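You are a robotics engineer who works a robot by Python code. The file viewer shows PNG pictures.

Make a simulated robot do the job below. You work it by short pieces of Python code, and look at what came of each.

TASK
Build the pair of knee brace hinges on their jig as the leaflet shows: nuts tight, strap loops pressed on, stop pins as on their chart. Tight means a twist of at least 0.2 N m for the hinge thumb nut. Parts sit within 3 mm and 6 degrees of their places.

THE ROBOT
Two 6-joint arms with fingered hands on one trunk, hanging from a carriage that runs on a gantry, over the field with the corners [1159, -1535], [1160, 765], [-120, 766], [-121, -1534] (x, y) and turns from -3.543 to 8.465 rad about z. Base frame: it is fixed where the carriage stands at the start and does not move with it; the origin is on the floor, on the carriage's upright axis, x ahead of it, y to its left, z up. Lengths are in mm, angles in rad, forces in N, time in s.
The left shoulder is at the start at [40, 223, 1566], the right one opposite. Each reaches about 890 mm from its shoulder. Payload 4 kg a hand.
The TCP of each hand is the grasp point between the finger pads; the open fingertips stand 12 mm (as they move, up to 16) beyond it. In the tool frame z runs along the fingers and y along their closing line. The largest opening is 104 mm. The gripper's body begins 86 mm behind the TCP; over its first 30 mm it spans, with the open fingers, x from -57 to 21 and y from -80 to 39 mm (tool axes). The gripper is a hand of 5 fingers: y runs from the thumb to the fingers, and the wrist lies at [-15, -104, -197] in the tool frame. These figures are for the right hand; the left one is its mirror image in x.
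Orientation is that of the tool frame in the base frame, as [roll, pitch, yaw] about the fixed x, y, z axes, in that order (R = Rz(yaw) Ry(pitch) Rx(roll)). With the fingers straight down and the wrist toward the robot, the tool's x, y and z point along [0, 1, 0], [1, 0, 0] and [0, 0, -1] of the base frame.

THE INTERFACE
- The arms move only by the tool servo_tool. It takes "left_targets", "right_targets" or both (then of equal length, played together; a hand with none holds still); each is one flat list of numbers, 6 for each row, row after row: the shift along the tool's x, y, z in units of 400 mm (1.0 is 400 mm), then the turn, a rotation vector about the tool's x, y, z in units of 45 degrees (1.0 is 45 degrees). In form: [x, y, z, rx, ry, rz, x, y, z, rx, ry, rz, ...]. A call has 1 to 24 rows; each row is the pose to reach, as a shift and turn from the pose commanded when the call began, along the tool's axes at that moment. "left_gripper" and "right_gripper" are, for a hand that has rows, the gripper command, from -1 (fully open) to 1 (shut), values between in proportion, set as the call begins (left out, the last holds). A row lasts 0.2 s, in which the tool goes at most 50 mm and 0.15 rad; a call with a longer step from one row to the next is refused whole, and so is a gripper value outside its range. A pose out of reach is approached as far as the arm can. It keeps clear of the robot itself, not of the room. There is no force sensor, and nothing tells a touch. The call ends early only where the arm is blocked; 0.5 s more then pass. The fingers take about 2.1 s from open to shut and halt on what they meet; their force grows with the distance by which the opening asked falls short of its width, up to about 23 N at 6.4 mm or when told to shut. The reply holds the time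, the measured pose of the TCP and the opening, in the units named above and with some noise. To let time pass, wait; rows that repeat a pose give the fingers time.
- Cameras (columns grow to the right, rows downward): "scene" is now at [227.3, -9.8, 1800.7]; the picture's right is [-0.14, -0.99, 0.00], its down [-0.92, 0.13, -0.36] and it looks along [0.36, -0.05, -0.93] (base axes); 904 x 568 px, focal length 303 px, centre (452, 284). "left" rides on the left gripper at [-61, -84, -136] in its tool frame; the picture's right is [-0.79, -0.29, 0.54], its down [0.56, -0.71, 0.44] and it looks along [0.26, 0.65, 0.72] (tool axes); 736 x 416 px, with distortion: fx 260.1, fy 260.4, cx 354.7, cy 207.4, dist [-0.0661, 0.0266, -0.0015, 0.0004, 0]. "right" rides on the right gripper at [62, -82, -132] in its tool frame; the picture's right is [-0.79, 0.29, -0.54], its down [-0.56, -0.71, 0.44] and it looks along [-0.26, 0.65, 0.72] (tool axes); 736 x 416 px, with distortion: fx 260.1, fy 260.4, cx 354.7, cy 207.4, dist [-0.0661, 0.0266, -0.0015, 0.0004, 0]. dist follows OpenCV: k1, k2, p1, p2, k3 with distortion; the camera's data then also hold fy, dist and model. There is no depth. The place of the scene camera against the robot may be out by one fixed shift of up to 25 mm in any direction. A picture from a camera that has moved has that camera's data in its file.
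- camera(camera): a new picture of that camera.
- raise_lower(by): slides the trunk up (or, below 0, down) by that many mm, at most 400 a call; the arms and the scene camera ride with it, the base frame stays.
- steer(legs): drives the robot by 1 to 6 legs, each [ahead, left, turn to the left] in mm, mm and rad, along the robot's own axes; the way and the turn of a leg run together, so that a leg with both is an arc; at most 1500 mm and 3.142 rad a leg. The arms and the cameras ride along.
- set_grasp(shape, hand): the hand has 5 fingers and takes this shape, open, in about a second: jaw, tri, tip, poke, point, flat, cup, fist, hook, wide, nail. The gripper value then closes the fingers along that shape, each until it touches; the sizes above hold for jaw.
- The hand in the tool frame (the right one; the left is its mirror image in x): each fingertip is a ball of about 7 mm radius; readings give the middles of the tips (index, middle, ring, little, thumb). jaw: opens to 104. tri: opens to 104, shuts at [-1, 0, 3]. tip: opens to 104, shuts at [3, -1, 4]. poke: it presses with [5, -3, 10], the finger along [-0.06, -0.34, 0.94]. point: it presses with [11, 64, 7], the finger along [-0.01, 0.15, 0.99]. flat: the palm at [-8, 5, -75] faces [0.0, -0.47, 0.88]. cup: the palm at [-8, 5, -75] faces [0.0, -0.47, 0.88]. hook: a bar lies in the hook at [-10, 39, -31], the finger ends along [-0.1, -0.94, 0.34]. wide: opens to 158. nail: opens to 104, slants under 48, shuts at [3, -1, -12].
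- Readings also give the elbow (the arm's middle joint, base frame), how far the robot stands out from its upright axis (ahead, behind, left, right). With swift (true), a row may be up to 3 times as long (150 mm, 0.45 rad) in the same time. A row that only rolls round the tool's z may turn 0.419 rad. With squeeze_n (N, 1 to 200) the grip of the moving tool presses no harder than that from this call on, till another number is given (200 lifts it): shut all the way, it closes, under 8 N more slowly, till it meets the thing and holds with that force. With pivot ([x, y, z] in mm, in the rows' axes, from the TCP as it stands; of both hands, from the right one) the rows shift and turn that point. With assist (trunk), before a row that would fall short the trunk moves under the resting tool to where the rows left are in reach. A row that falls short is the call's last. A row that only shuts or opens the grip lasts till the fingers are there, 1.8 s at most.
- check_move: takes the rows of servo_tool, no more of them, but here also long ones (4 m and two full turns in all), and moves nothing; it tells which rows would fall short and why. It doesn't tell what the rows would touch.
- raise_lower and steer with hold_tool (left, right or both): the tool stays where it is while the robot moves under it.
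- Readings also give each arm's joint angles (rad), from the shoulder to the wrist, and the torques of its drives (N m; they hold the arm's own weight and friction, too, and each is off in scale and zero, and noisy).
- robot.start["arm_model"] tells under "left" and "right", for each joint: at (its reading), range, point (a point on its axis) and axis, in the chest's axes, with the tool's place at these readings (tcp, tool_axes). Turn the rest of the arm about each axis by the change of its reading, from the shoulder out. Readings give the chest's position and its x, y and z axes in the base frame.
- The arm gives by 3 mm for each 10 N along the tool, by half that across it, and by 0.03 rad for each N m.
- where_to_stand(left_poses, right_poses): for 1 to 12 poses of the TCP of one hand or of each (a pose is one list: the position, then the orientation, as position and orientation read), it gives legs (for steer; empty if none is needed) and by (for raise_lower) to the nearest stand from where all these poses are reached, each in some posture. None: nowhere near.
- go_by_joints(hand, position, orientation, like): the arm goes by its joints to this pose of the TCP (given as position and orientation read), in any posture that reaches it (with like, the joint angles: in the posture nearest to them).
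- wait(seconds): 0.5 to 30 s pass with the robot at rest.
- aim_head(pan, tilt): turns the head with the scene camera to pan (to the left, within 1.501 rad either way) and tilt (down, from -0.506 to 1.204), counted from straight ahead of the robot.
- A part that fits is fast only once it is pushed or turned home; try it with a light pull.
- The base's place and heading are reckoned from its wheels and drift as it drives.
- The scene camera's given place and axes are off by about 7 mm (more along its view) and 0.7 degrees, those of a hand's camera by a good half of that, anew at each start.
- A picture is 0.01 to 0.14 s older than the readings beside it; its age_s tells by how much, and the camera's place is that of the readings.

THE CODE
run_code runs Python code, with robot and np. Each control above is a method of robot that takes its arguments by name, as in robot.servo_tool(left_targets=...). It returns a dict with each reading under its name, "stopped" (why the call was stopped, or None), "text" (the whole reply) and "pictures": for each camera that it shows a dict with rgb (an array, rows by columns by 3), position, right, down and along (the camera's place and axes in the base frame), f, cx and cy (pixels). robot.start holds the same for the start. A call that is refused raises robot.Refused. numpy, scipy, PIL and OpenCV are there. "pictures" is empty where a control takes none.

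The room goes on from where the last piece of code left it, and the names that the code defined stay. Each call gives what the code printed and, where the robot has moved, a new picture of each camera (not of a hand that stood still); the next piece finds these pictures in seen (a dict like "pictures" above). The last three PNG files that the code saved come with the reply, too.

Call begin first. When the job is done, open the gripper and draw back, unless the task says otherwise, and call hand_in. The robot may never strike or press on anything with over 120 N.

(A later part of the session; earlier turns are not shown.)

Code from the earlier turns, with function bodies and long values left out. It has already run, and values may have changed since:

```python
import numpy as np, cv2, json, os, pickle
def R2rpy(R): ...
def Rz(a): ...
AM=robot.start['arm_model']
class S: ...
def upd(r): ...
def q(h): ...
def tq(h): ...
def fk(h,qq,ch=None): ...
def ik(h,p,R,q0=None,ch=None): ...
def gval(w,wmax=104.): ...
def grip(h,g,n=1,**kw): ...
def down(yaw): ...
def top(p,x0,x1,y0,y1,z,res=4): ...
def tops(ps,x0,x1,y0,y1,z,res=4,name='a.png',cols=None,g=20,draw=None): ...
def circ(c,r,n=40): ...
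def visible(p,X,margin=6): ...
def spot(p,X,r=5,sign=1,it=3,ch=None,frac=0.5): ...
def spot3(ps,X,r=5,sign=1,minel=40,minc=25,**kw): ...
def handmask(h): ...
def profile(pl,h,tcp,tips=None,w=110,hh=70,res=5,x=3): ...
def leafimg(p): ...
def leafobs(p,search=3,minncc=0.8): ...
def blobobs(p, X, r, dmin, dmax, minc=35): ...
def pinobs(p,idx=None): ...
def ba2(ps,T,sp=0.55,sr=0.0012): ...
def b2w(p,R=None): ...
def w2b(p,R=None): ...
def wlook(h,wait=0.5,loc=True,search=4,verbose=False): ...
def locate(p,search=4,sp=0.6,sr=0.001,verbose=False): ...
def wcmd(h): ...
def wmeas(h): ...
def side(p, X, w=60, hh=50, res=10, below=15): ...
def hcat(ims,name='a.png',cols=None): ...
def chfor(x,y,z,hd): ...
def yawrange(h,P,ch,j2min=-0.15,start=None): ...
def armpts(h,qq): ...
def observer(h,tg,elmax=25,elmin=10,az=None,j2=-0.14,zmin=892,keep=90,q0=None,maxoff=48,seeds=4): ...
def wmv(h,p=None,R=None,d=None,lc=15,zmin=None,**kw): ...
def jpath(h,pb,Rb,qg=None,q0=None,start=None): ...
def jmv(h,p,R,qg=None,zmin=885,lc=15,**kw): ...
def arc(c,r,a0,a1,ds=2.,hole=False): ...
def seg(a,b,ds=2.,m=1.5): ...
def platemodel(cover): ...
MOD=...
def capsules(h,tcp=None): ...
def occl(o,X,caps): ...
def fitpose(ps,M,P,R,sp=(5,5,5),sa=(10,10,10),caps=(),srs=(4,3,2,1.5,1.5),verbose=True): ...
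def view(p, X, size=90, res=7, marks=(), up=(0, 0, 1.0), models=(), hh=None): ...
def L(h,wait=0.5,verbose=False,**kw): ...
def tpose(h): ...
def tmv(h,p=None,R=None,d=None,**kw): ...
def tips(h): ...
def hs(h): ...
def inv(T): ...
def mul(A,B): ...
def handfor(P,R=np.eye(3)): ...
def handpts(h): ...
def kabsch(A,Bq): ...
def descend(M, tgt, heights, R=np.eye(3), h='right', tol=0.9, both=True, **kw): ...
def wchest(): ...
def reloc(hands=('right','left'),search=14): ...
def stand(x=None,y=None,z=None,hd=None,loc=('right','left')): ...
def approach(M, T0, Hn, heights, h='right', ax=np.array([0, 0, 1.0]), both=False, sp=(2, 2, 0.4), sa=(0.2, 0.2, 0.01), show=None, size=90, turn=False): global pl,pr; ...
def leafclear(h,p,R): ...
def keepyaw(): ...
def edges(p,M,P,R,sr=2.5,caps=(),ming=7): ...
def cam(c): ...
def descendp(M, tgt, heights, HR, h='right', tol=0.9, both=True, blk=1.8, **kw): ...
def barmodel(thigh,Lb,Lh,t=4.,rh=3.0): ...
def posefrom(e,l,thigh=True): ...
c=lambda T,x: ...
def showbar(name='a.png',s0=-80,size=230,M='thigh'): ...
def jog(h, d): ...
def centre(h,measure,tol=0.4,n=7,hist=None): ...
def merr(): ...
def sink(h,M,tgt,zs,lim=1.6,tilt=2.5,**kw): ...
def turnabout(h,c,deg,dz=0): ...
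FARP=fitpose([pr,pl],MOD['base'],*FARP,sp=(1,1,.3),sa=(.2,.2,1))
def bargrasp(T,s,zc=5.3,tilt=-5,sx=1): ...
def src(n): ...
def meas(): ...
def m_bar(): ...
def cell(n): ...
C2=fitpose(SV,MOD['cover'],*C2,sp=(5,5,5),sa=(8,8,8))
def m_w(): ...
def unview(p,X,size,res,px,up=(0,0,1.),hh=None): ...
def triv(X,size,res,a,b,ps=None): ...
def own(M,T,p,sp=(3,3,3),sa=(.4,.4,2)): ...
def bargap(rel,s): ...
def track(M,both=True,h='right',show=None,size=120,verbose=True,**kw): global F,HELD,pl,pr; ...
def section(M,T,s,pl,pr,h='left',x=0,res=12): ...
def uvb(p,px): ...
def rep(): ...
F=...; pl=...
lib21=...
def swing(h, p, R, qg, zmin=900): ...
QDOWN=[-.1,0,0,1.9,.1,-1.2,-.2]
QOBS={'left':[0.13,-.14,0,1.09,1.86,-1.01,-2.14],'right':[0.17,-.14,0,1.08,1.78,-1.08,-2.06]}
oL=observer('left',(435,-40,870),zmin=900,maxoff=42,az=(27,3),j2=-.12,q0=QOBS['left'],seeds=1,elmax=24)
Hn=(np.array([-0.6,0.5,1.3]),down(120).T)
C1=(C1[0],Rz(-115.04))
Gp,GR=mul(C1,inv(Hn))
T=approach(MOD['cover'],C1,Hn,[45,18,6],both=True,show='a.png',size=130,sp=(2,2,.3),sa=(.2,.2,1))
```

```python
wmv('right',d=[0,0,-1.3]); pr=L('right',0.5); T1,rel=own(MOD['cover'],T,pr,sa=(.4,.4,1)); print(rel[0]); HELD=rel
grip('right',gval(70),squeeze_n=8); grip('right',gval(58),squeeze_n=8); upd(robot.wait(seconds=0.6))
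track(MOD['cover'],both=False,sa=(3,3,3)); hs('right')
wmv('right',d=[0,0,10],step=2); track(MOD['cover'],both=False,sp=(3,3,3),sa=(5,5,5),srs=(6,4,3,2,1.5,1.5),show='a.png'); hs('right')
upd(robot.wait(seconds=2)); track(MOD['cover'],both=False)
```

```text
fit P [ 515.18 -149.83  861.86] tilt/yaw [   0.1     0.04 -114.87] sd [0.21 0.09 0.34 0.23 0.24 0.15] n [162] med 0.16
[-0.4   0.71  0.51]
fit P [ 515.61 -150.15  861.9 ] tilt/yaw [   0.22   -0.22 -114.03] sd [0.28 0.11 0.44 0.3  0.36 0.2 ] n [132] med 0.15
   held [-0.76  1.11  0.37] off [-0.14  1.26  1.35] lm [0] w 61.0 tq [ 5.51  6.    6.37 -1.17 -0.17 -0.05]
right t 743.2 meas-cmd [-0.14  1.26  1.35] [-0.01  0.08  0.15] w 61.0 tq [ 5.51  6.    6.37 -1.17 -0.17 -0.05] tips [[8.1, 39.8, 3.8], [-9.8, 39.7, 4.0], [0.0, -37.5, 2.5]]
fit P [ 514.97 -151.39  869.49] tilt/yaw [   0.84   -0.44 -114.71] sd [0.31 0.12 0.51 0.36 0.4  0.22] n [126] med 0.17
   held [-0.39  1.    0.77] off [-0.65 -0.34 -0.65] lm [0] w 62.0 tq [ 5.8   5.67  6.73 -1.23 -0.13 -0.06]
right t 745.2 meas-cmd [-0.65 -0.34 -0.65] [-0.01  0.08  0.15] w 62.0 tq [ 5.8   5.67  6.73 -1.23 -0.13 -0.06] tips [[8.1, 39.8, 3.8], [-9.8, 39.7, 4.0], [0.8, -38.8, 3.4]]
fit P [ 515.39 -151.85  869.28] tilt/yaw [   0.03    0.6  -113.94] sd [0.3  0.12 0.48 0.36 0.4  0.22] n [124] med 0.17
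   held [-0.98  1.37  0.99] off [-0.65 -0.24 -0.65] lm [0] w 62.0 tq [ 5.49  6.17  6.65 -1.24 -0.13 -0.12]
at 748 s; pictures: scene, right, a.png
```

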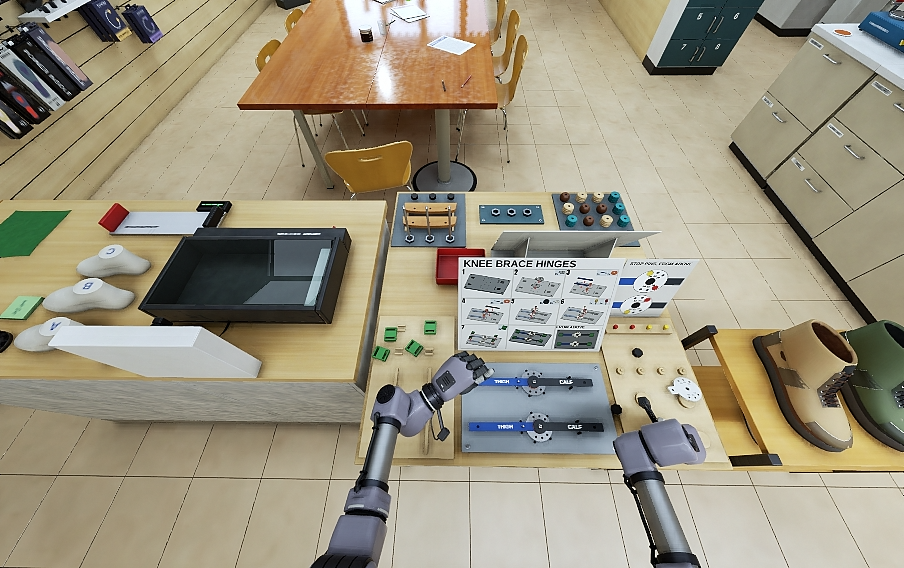

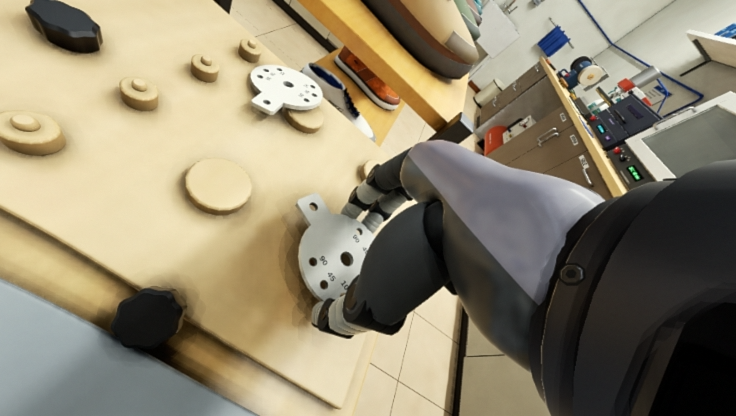

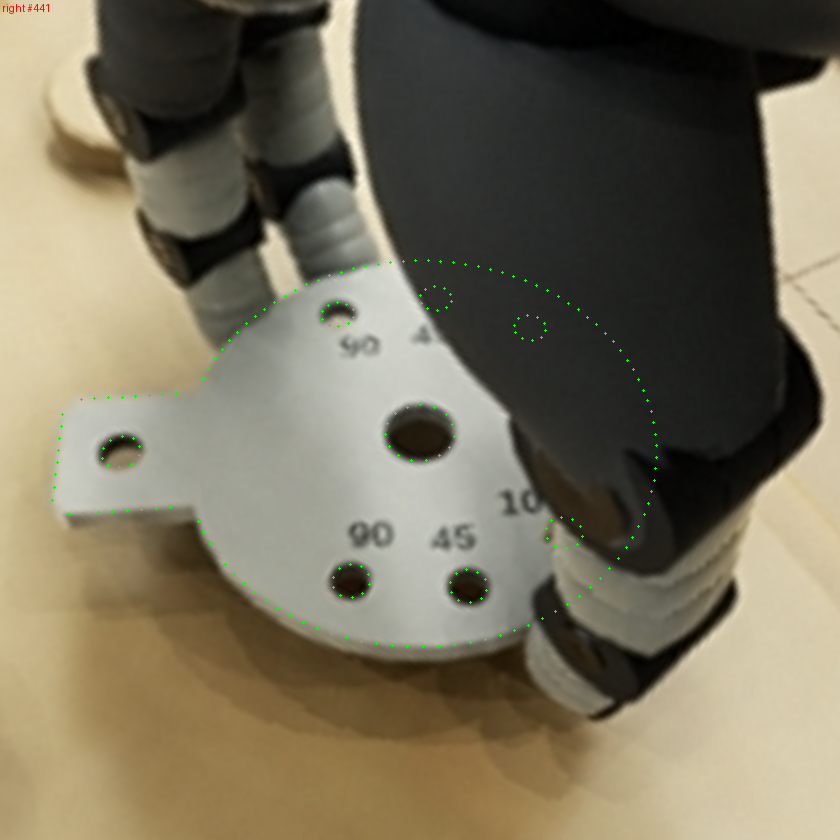

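```python
wmv('right',d=[0,0,32],step=8)
tmv('right',*handfor([420,-100,902],Rz(-60)),step=15,astep=.08)
tmv('right',*handfor([330,-50,902],Rz(0)),step=15,astep=.08)
tgt=np.array([219.7,-12.8,872.5])
tmv('right',*handfor(tgt+[0,0,28]),step=15)
track(MOD['cover'],sp=(3,3,3),sa=(4,4,4),srs=(6,4,3,2,1.5,1.5))
B=fitpose([pr,pl],MOD['base'],*FARP,sp=(1,1,.3),sa=(.2,.2,1))
hcat([view(p,tgt+[-8,0,12],110,7.6,models=[(MOD['cover'],*F),(MOD['base'],*B,(255,0,255))]) for p in (pr,pl)],'a.png')
```

```text
fit P [219.46 -11.98 901.63] tilt/yaw [-0.14 -0.91 -0.96] sd [0.05 0.06 0.04 0.09 0.06 0.11] n [133, 214] med 0.18
   held [-0.29  1.01  0.37] off [-0.45  1.24 -0.13] lm [48, 25] w 60.8 tq [ 9.18 -0.52  8.1  -0.39  0.49 -0.06]
fit P [219.73 -12.76 857.54] tilt/yaw [ 0.06 -0.04  0.15] sd [0.09 0.05 0.06 0.1  0.11 0.15] n [104, 148] med 0.20
at 758 s; pictures: scene, right, a.png
```

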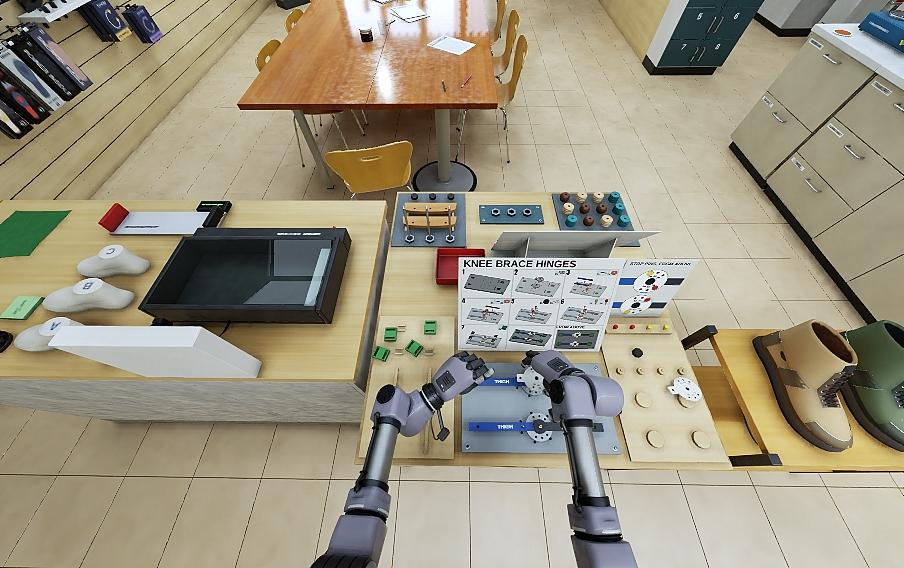

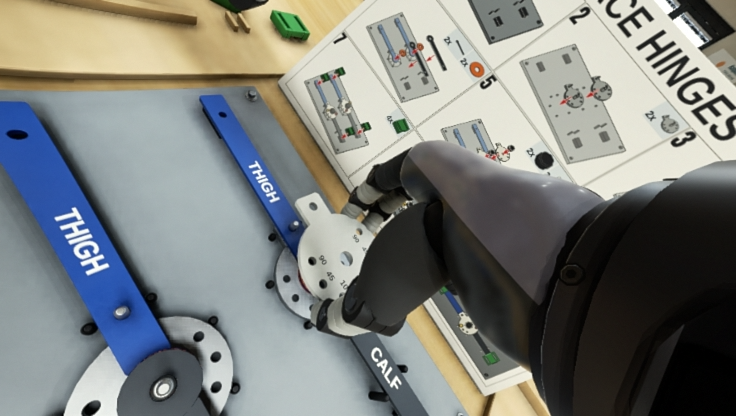

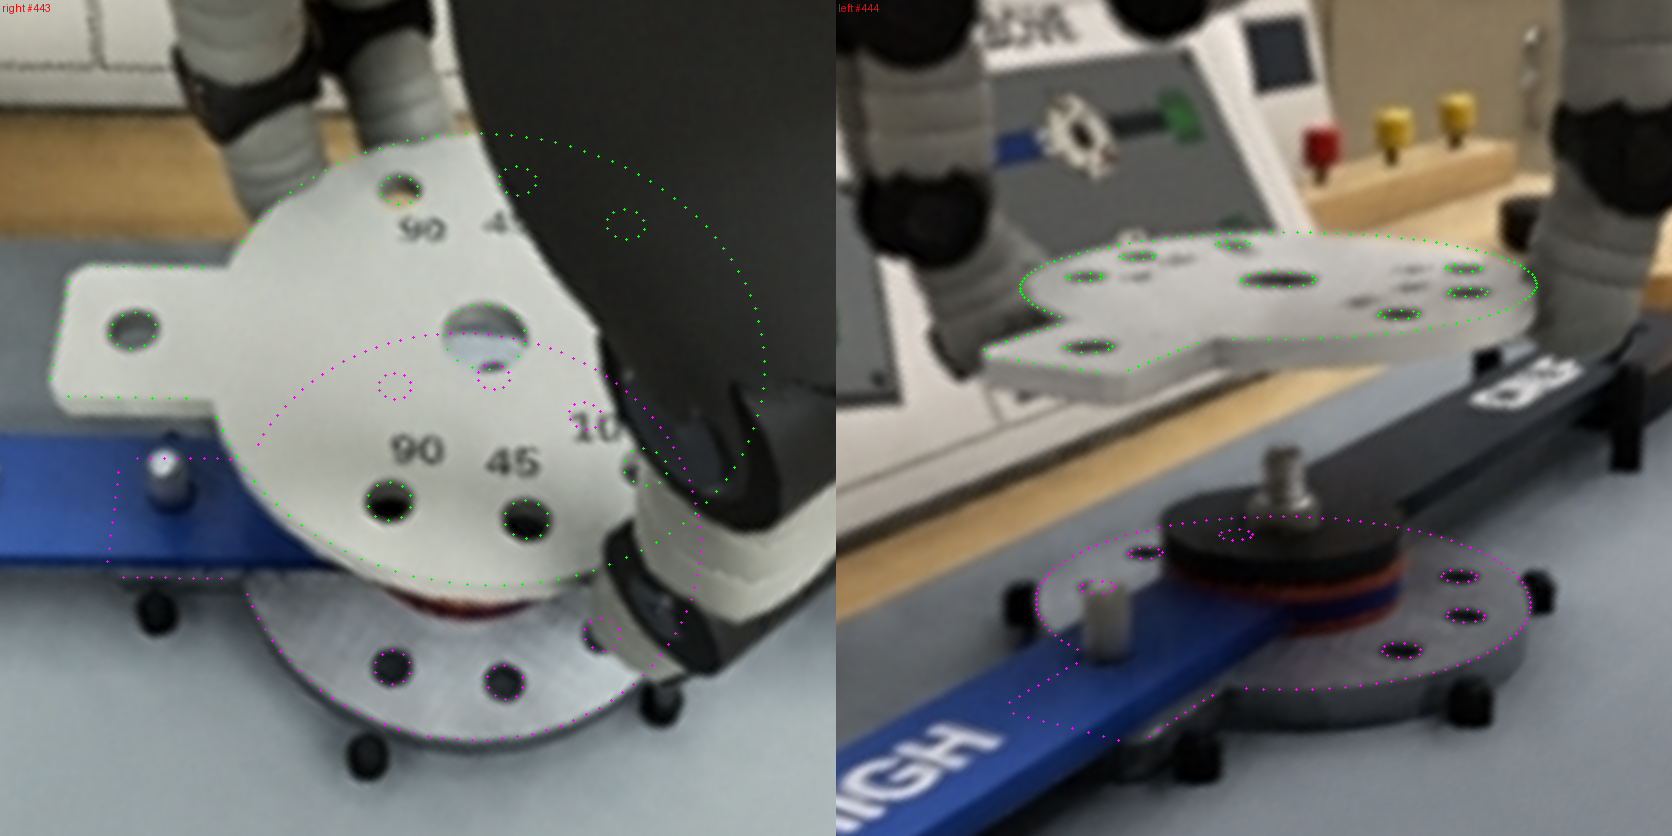

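```python
def m_cov():
    track(MOD['cover'],sa=(3,3,3),verbose=False)
    yaw_=np.degrees(R2rpy(F[1])[2])-ty
    print('      centre',F[0]-tgt,'yaw err %.2f'%yaw_,'tilt',np.degrees(R2rpy(F[1])[:2]),'held',HELD[0],'w',S.r['right_width'])
    return (F[0]+F[1]@[-15,0,-4]-(tgt+Rz(ty)@[-15,0,0]))[:2]
def fitcover():
    tmv('right',*handfor(tgt+[0,0,13],Rz(ty)),step=4); m_cov()
    for k in range(3):
        yaw_=np.degrees(R2rpy(F[1])[2])-ty
        if abs(yaw_)<0.7: break
        turnabout('right',F[0],-yaw_); m_cov()
    if np.hypot(*(F[0]-tgt)[:2])<1.5: wmv('right',d=[0,0,7-(F[0]-tgt)[2]],step=2)
    return centre('right',m_cov,tol=0.45,n=6)
tgt=np.r_[B[0][:2],872.6]; ty=0.15
ok=fitcover(); print(ok)
if ok and abs(np.degrees(R2rpy(F[1])[2])-ty)<1.0: ok=sink('right',MOD['cover'],tgt,[4.5,2,0],tilt=4)
hcat([view(p,tgt+[-8,0,0],110,7.6,models=[(MOD['cover'],*F)]) for p in (pr,pl)],'a.png')
```

```text
centre [-0.12 -0.98 12.72] yaw err 0.68 tilt [-0.17 -0.06] held [-0.61  0.84  0.34] w 60.8
      centre [ 0.47 -1.11  7.71] yaw err 0.03 tilt [ 0.69 -0.22] held [-0.17  0.66  0.54] w 62.4
   centre 0 err [ 0.49 -1.07]
      centre [-0.41  0.58  7.49] yaw err 0.75 tilt [ 1.02 -0.82] held [-0.53  0.97  0.47] w 61.8
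   centre 1 err [-0.35  0.46]
      centre [-1.49 -0.47  7.26] yaw err 0.76 tilt [ 0.99 -0.8 ] held [-0.55  1.03  0.55] w 61.8
   centre 2 err [-1.44 -0.6 ]
      centre [-0.79  0.18  7.13] yaw err 0.02 tilt [ 1.24 -1.19] held [-0.08  0.9   0.36] w 61.8
   centre 3 err [-0.7   0.26]
      centre [-0.76  0.71  6.77] yaw err 0.75 tilt [ 0.21 -0.15] held [-0.6   1.26  0.53] w 61.4
   centre 4 err [-0.75  0.53]
      centre [0.23 0.32 6.7 ] yaw err 0.76 tilt [ 0.24 -0.15] held [-0.62  1.29  0.55] w 61.4
   centre 5 err [0.24 0.14]
True
fit P [220.03 -12.43 877.72] tilt/yaw [ 0.15 -0.2   0.83] sd [0.05 0.05 0.04 0.09 0.06 0.1 ] n [128, 211] med 0.14
   held [-0.58  1.21  0.49] off [-0.39  0.66  0.03] lm [39, 28] w 61.4 tq [ 9.51 -0.78  7.8  -0.34  0.44 -0.05]
   z 4.5 err [0.31 0.33 5.12] tilt 0.2
fit P [219.58 -13.07 874.89] tilt/yaw [ 0.59 -0.89  0.06] sd [0.05 0.05 0.04 0.08 0.06 0.1 ] n [130, 221] med 0.15
   held [-0.05  1.05  0.35] off [-0.47  0.42  0.18] lm [37, 28] w 61.4 tq [ 9.44 -0.84  7.6  -0.36  0.43 -0.08]
   z 2 err [-0.14 -0.32  2.29] tilt 1.1
fit P [220.08 -12.24 872.36] tilt/yaw [-0.2   0.06  1.04] sd [0.05 0.05 0.04 0.08 0.06 0.1 ] n [126, 217] med 0.14
   held [-0.43  0.66  0.58] off [-0.49  1.4   0.18] lm [37, 27] w 57.9 tq [ 8.96 -1.03  7.54 -0.44  0.26 -0.04]
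   z 0 err [ 0.35  0.51 -0.24] tilt 0.2
at 773 s; pictures: scene, right, a.png
```

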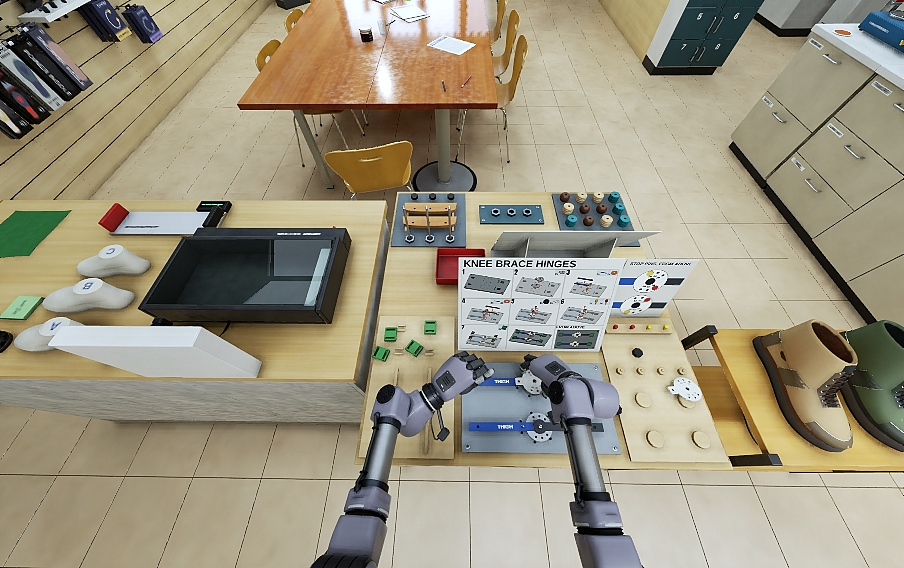

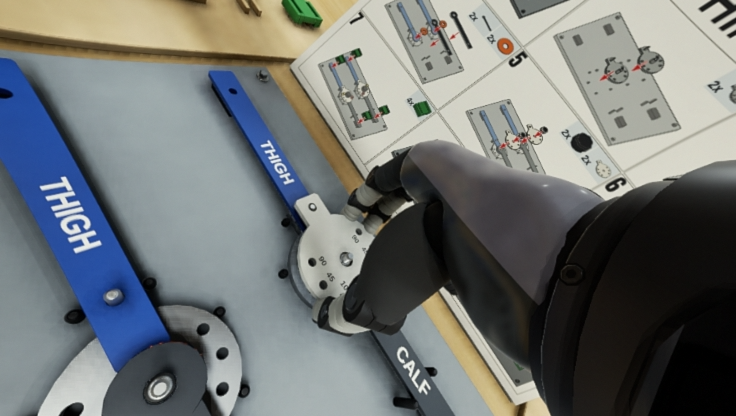

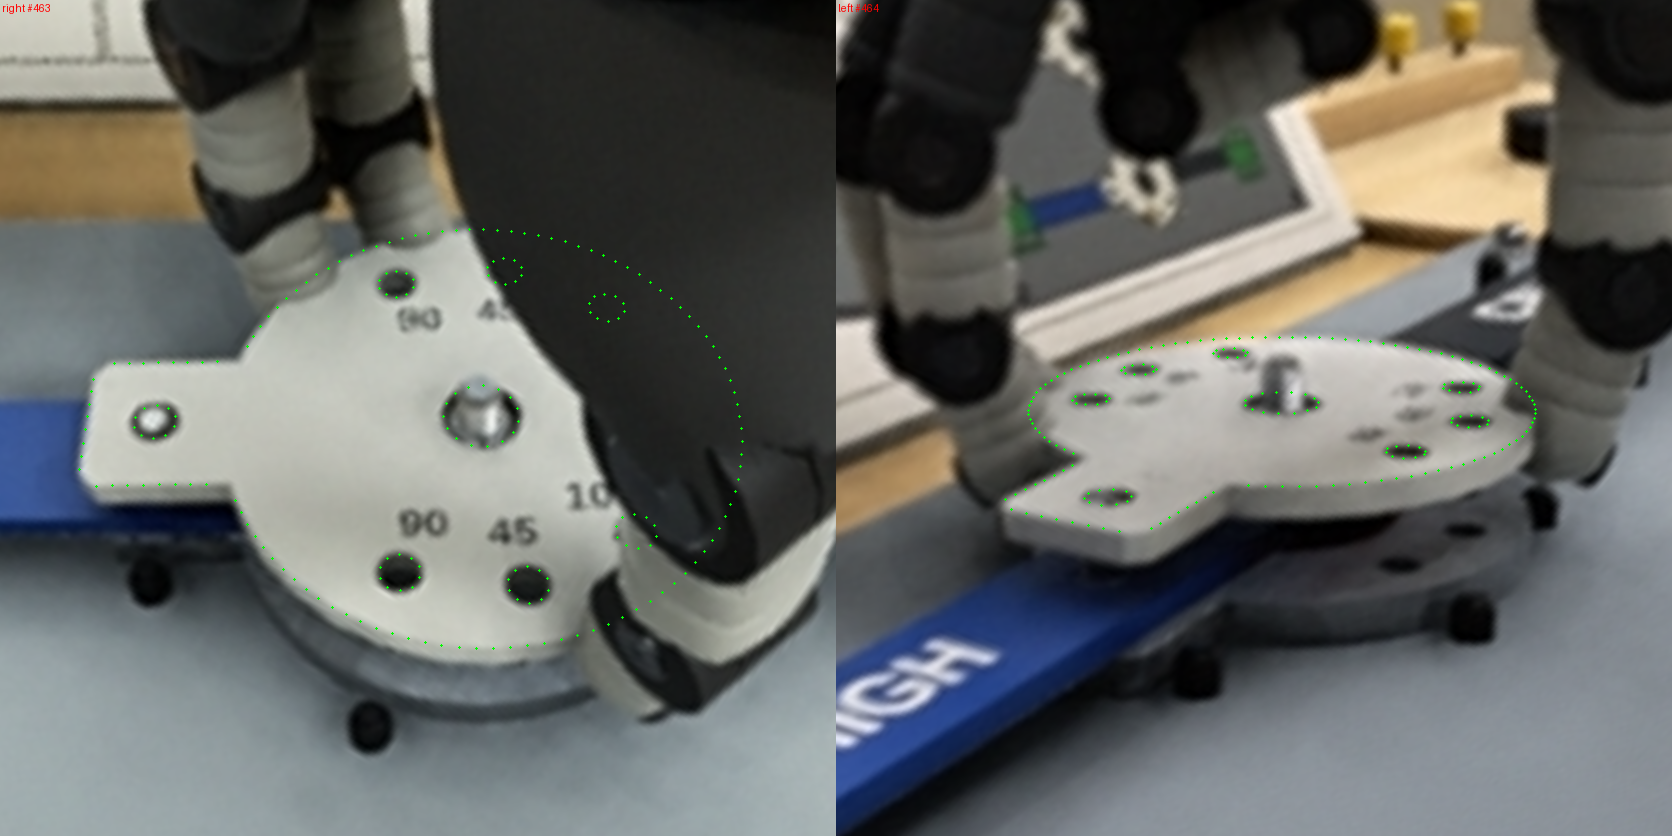

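```python
grip('right',gval(70),n=3); grip('right',gval(80),n=3); wmv('right',d=[0,0,35],step=7)
pr=L('right'); pl=L('left',0)
COF=fitpose([pr,pl],MOD['cover'],*F,sp=(2,2,2),sa=(2,2,2))
E_=MOD['base']['E']; MOD['baserim']=dict(MOD['base'],E=E_[(E_[:,4]==0)&(E_[:,1]<-14)])
B=fitpose([pr,pl],MOD['baserim'],*FARP,sp=(1,1,.3),sa=(.2,.2,.3))
hcat([view(p,tgt+[-8,0,-4],110,7.6,models=[(MOD['cover'],*COF),(MOD['baserim'],*B,(255,0,255))]) for p in (pr,pl)],'a.png')
```

```text
fit P [219.93 -12.18 872.18] tilt/yaw [ 0.11 -0.21  1.15] sd [0.05 0.05 0.03 0.06 0.06 0.09] n [157, 245] med 0.14
fit P [219.7  -12.57 857.6 ] tilt/yaw [0.   0.03 0.08] sd [0.16 0.07 0.12 0.18 0.16 0.3 ] n [39, 48] med 0.10
at 778 s; pictures: scene, right, a.png
```

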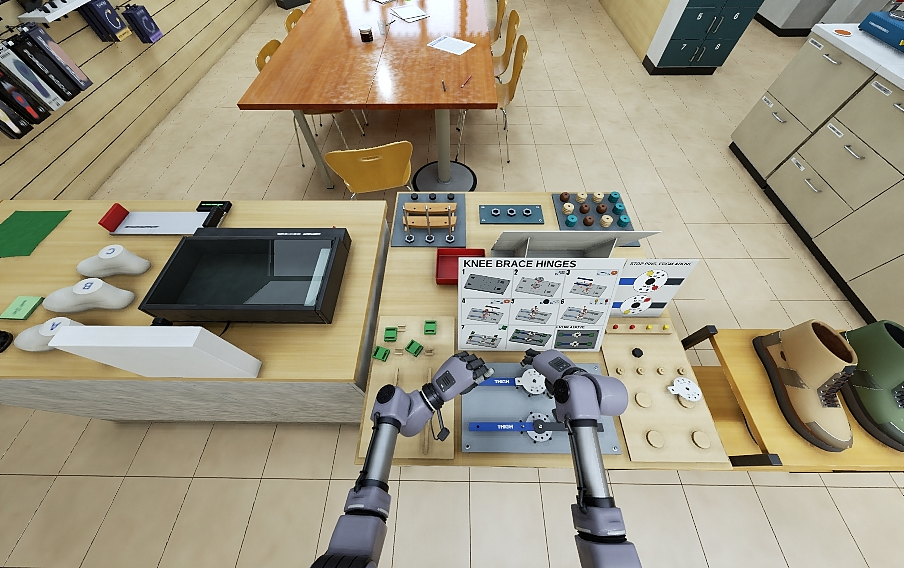

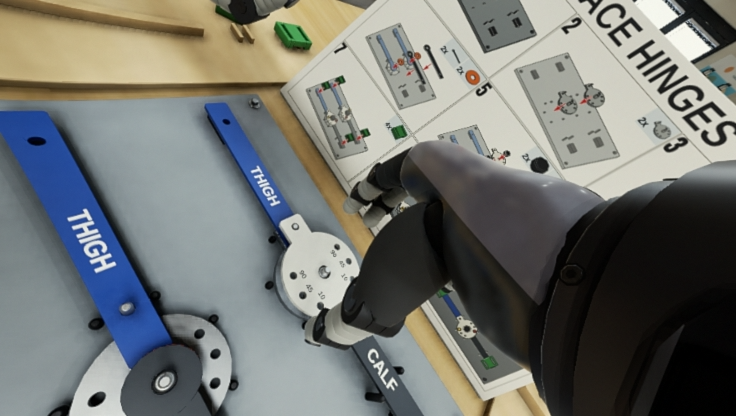

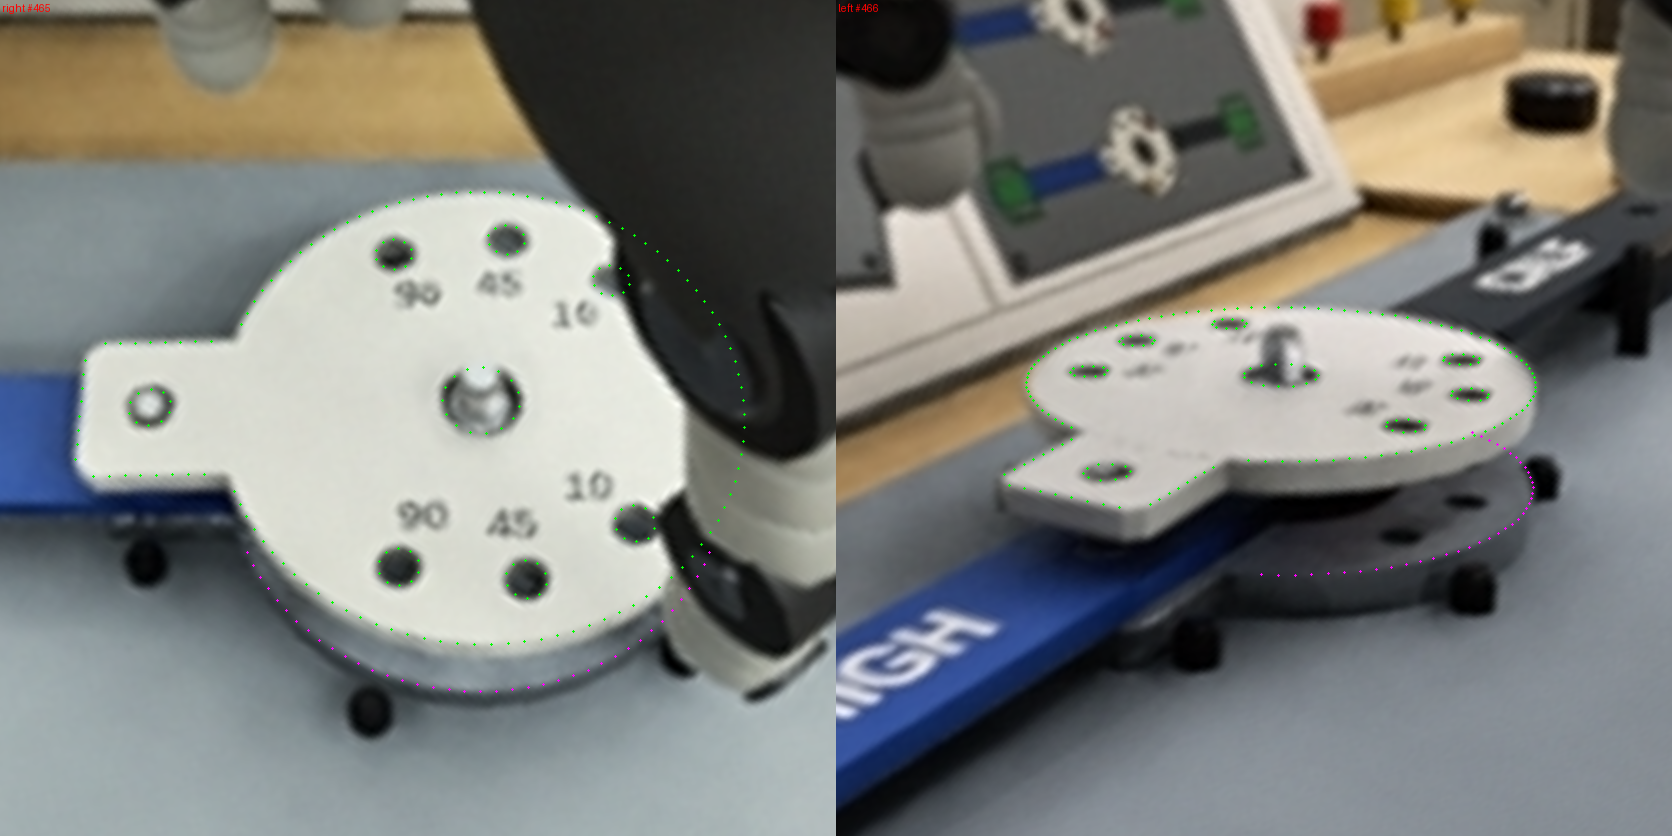

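```python
wmv('right',[260,-60,955],down(110))
stand(305,-462,1490)
Hn=(np.array([-0.6,0.5,1.6]),down(-34).T)
Gp,GR=mul(C2,inv(Hn)); n2=C2[1][:,2]
print(Gp,np.degrees(R2rpy(GR)),n2)
for z_ in (0,60): print(ik('right',*w2b(Gp+n2*z_,GR),q0=[.2,.3,0,1.3,-.5,-1,2.]),leafclear('right',Gp+n2*z_,GR))
print(AM['right']['range'])
```

```text
stand [ 302.89 -461.46 1489.47] hd 89.93
  reloc right n 37 med 0.05 dp [ 0.24 -0.09 -0.04] [-0.01  0.09  0.04]
  WB yaw -0.02 shift at the jig [0.19 0.12 0.03] chest [ 303.44 -461.71 1489.43]
[637.39 -24.86 860.47] [175.9   12.44  61.58] [0.04 0.22 0.97]
(array([ 0.59, -0.05,  0.  ,  0.38, -0.55, -1.56,  2.2 ]), 5.041147127271395e-13) 97.43794115819162
(array([ 0.51, -0.05,  0.  ,  0.74, -0.57, -1.79,  2.06]), 5.825509134154285e-12) 101.55111783350259
[[-1.15192, 2.96706], [-0.40143, 2.56563], [0.0, 0.0], [0.03491, 2.51327], [-2.86234, 2.86234], [-2.00713, 2.00713], [-3.00197, 3.00197]]
at 782 s; pictures: scene, right, left
```

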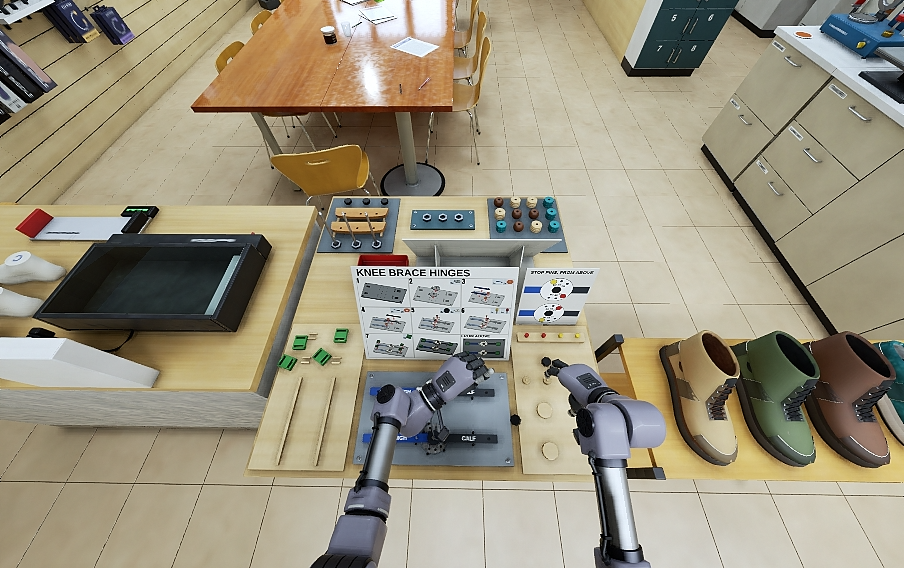

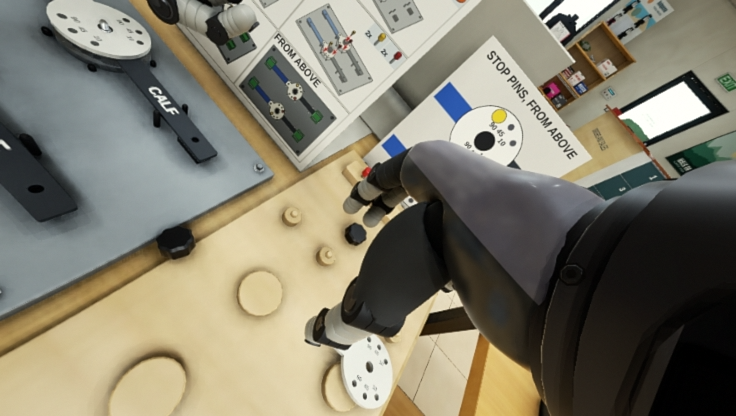

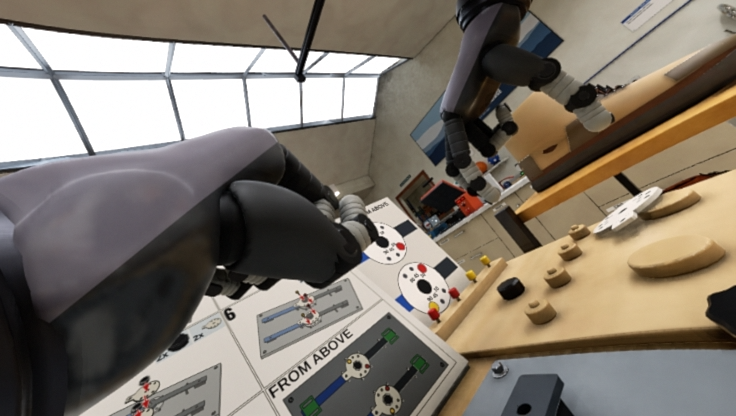

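```python
wmv('left',d=[-8,-55,5])
wmv('right',d=[60,-60,0])
stand(310,-417,1490)
oL=observer('left',(630,-45,862),zmin=903,maxoff=40,az=(15,6),j2=-.13,q0=q('left'),seeds=1,elmax=24)
jmv('left',*oL,zmin=895)
Gp,GR=mul(C2,inv(Hn))
for z_ in (0,45): print(ik('right',*w2b(Gp+n2*z_,GR),q0=[.2,.3,0,1.3,-.5,-1,2.]))
wmv('right',[630,-30,930],down(40),step=30,astep=.14)
wmv('right',Gp+n2*50,GR,step=30,astep=.14); print(q('right'))
T=approach(MOD['cover'],C2,Hn,[40,18],ax=n2,both=True,show='a.png',size=150,sp=(2,2,1),sa=(1,1,1))
```

```text
stand [ 308.76 -417.71 1488.33] hd 89.94
  reloc right n 19 med 0.04 dp [-0.83 -0.07 -0.11] [-0.02  0.06 -0.03]
  WB yaw -0.06 shift at the jig [-0.66  0.27 -0.08] chest [ 307.71 -417.61 1488.22]
observer left p [377.61  13.42 974.6 ] d 387 px 575 246 el 14 az 9 cost 295 zmin 903 x range 77.0 397.0 q [ 0.06 -0.13  0.    1.21  1.74 -1.21 -2.01]
(array([ 0.36, -0.07,  0.  ,  0.78, -0.57, -1.7 ,  2.12]), 3.9891918809945363e-13)
(array([ 0.34, -0.07,  0.  ,  0.96, -0.59, -1.83,  2.03]), 2.579402022040578e-13)
[ 0.34 -0.07  0.    0.96 -0.59 -1.85  2.03]
  z 40 part [636.72 -25.26 859.35] [-11.63   3.69   6.36] in hand [-0.57  0.25 39.56] err [ 0.03 -0.25 -2.04] off [-0.67  0.21 -1.71] lm 0 tq [12.59  6.58 -0.62]
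  z 18 part [638.96 -26.02 859.18] [-12.42   3.39   5.91] in hand [-1.02  1.81 22.44] err [-0.42  1.31  2.84] off [0.69 0.92 0.74] lm 0 tq [12.29  6.45 -0.69]
at 794 s; pictures: scene, right, left, a.png
```

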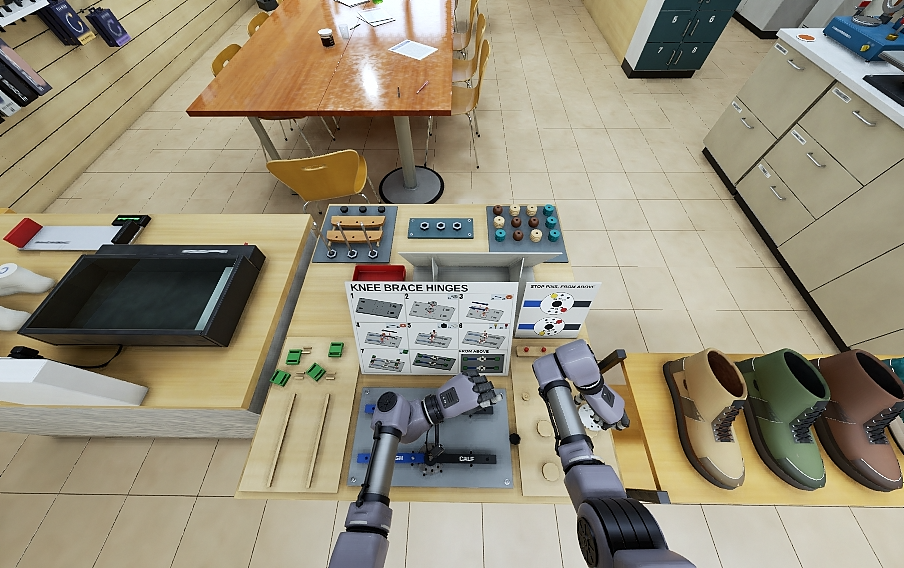

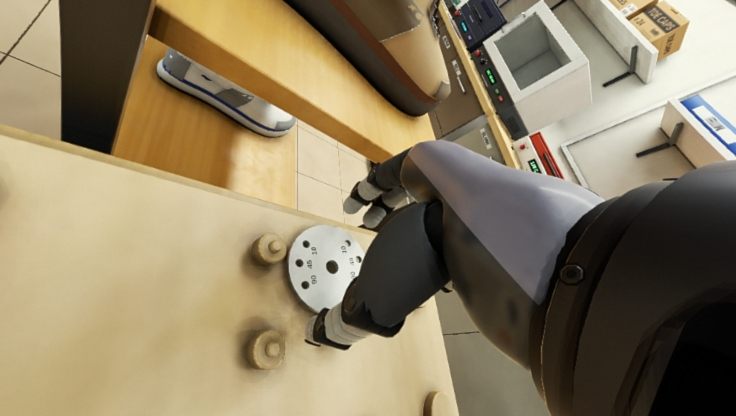

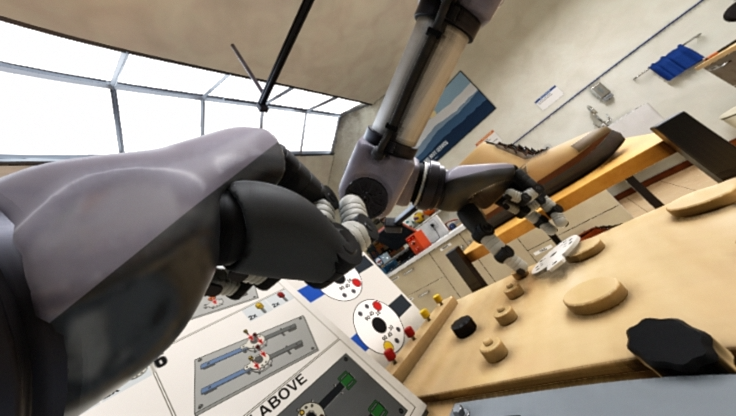

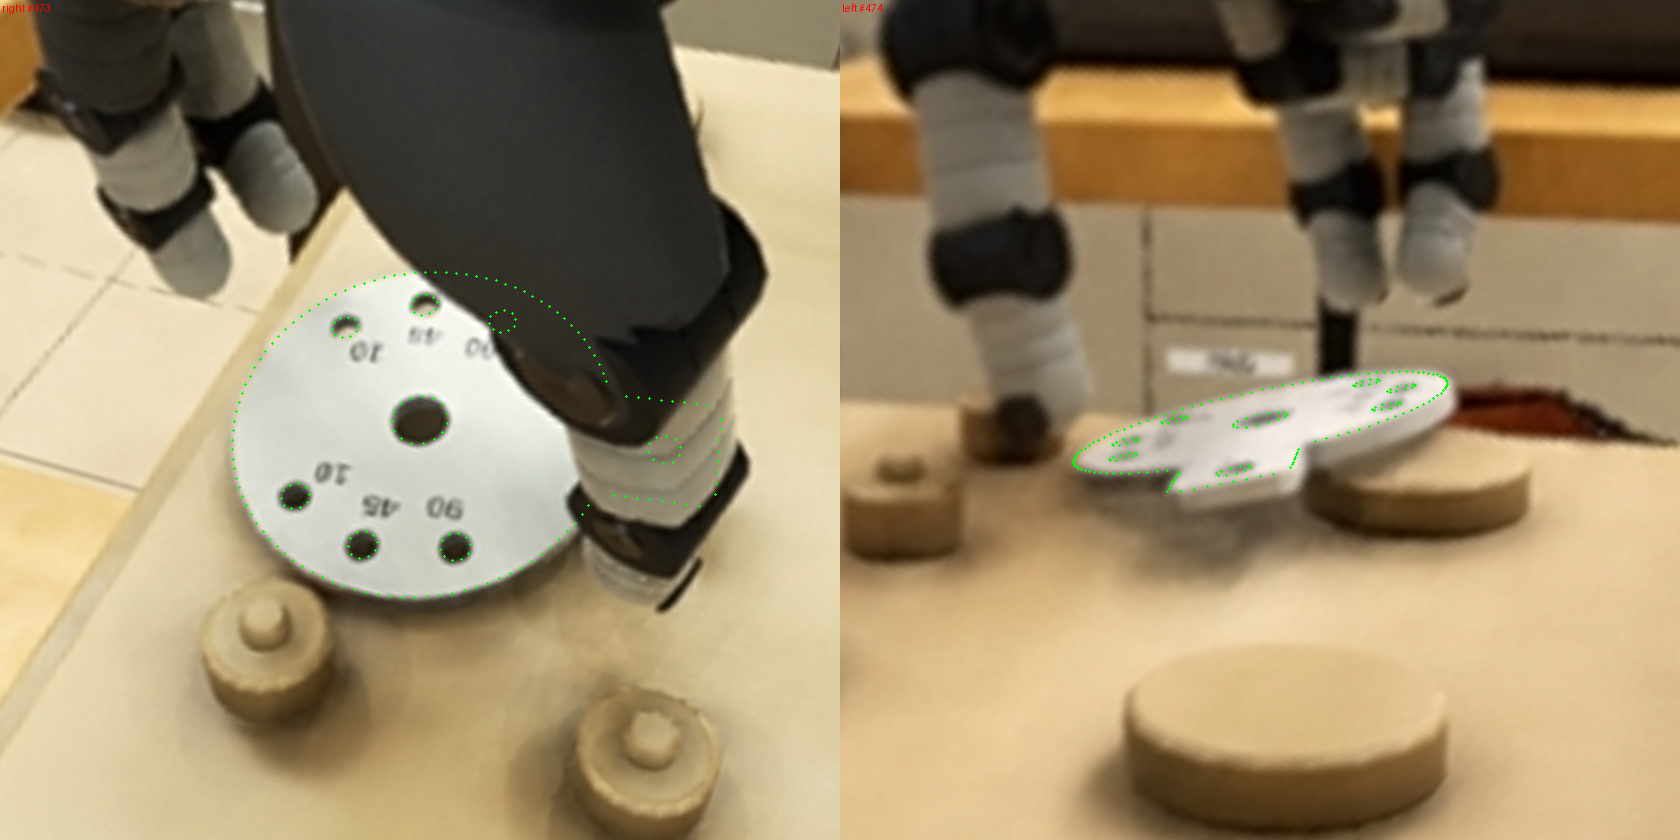

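```python
def relstep(M,T,Hn,z,h='right',both=True,step=3,**kw):
    # move so that the part, as last measured in the hand, comes to Hn + z along the tool
    global pr,pl
    rel=mul(inv(pr['tw']),T); wmv(h,d=pr['tw'][1]@(rel[0]-Hn[0]-[0,0,z]),step=step)
    pr=L(h); ps=[pr]
    if both: pl=L('left' if h=='right' else 'right',0); ps.append(pl)
    a=dict(sp=(3,3,3),sa=(.5,.5,1)); a.update(kw)
    T=fitpose(ps,M,*T,verbose=False,**a); rel=mul(inv(pr['tw']),T)
    print('  z',z,'part',T[0],'in hand',rel[0],'err',rel[0]-Hn[0]-[0,0,z],'tq',tq(h)[[0,1,3,4,5]]); return T
Hn=(np.array([-0.6,0.5,1.9]),Hn[1])
T=relstep(MOD['cover'],T,Hn,7); T1,rel=own(MOD['cover'],T,pr,sa=(1,1,1)); print(rel[0])
T=relstep(MOD['cover'],T,Hn,0); T1,rel=own(MOD['cover'],T,pr,sa=(1,1,1)); print(rel[0],np.degrees(R2rpy(rel[1]))); hs('right')
hcat([view(p,T[0],130,6.4,models=[(MOD['cover'],*T)]) for p in (pr,pl)],'a.png')
```

```text
z 7 part [637.07 -26.08 859.48] in hand [ 0.15 -1.25  7.61] err [ 0.75 -1.75 -1.29] tq [12.5  -0.77  6.27 -1.14 -0.67]
fit P [637.1  -26.02 859.37] tilt/yaw [-12.47   4.15   5.56] sd [0.18 0.37 0.48 0.33 0.41 0.25] n [115] med 0.17
[ 0.24 -1.26  7.71]
  z 0 part [638.01 -25.65 859.08] in hand [-1.27  1.34  4.2 ] err [-0.67  0.84  2.3 ] tq [11.04 -0.6   5.44 -0.61 -0.29]
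fit P [637.66 -24.91 859.92] tilt/yaw [-12.57   3.88   5.57] sd [0.19 0.38 0.47 0.34 0.4  0.26] n [116] med 0.18
[-0.97  0.74  3.24] [179.68  -0.19  55.93]
right t 797.3 meas-cmd [0.55 1.01 1.71] [ 0.19  0.08 -0.12] w 79.1 tq [11.04 -0.6   5.44 -0.61 -0.29 -0.09] tips [[10.1, 47.2, 3.8], [-10.3, 47.7, 3.2], [-1.5, -47.0, 2.9]]
at 797 s; pictures: scene, right, a.png
```

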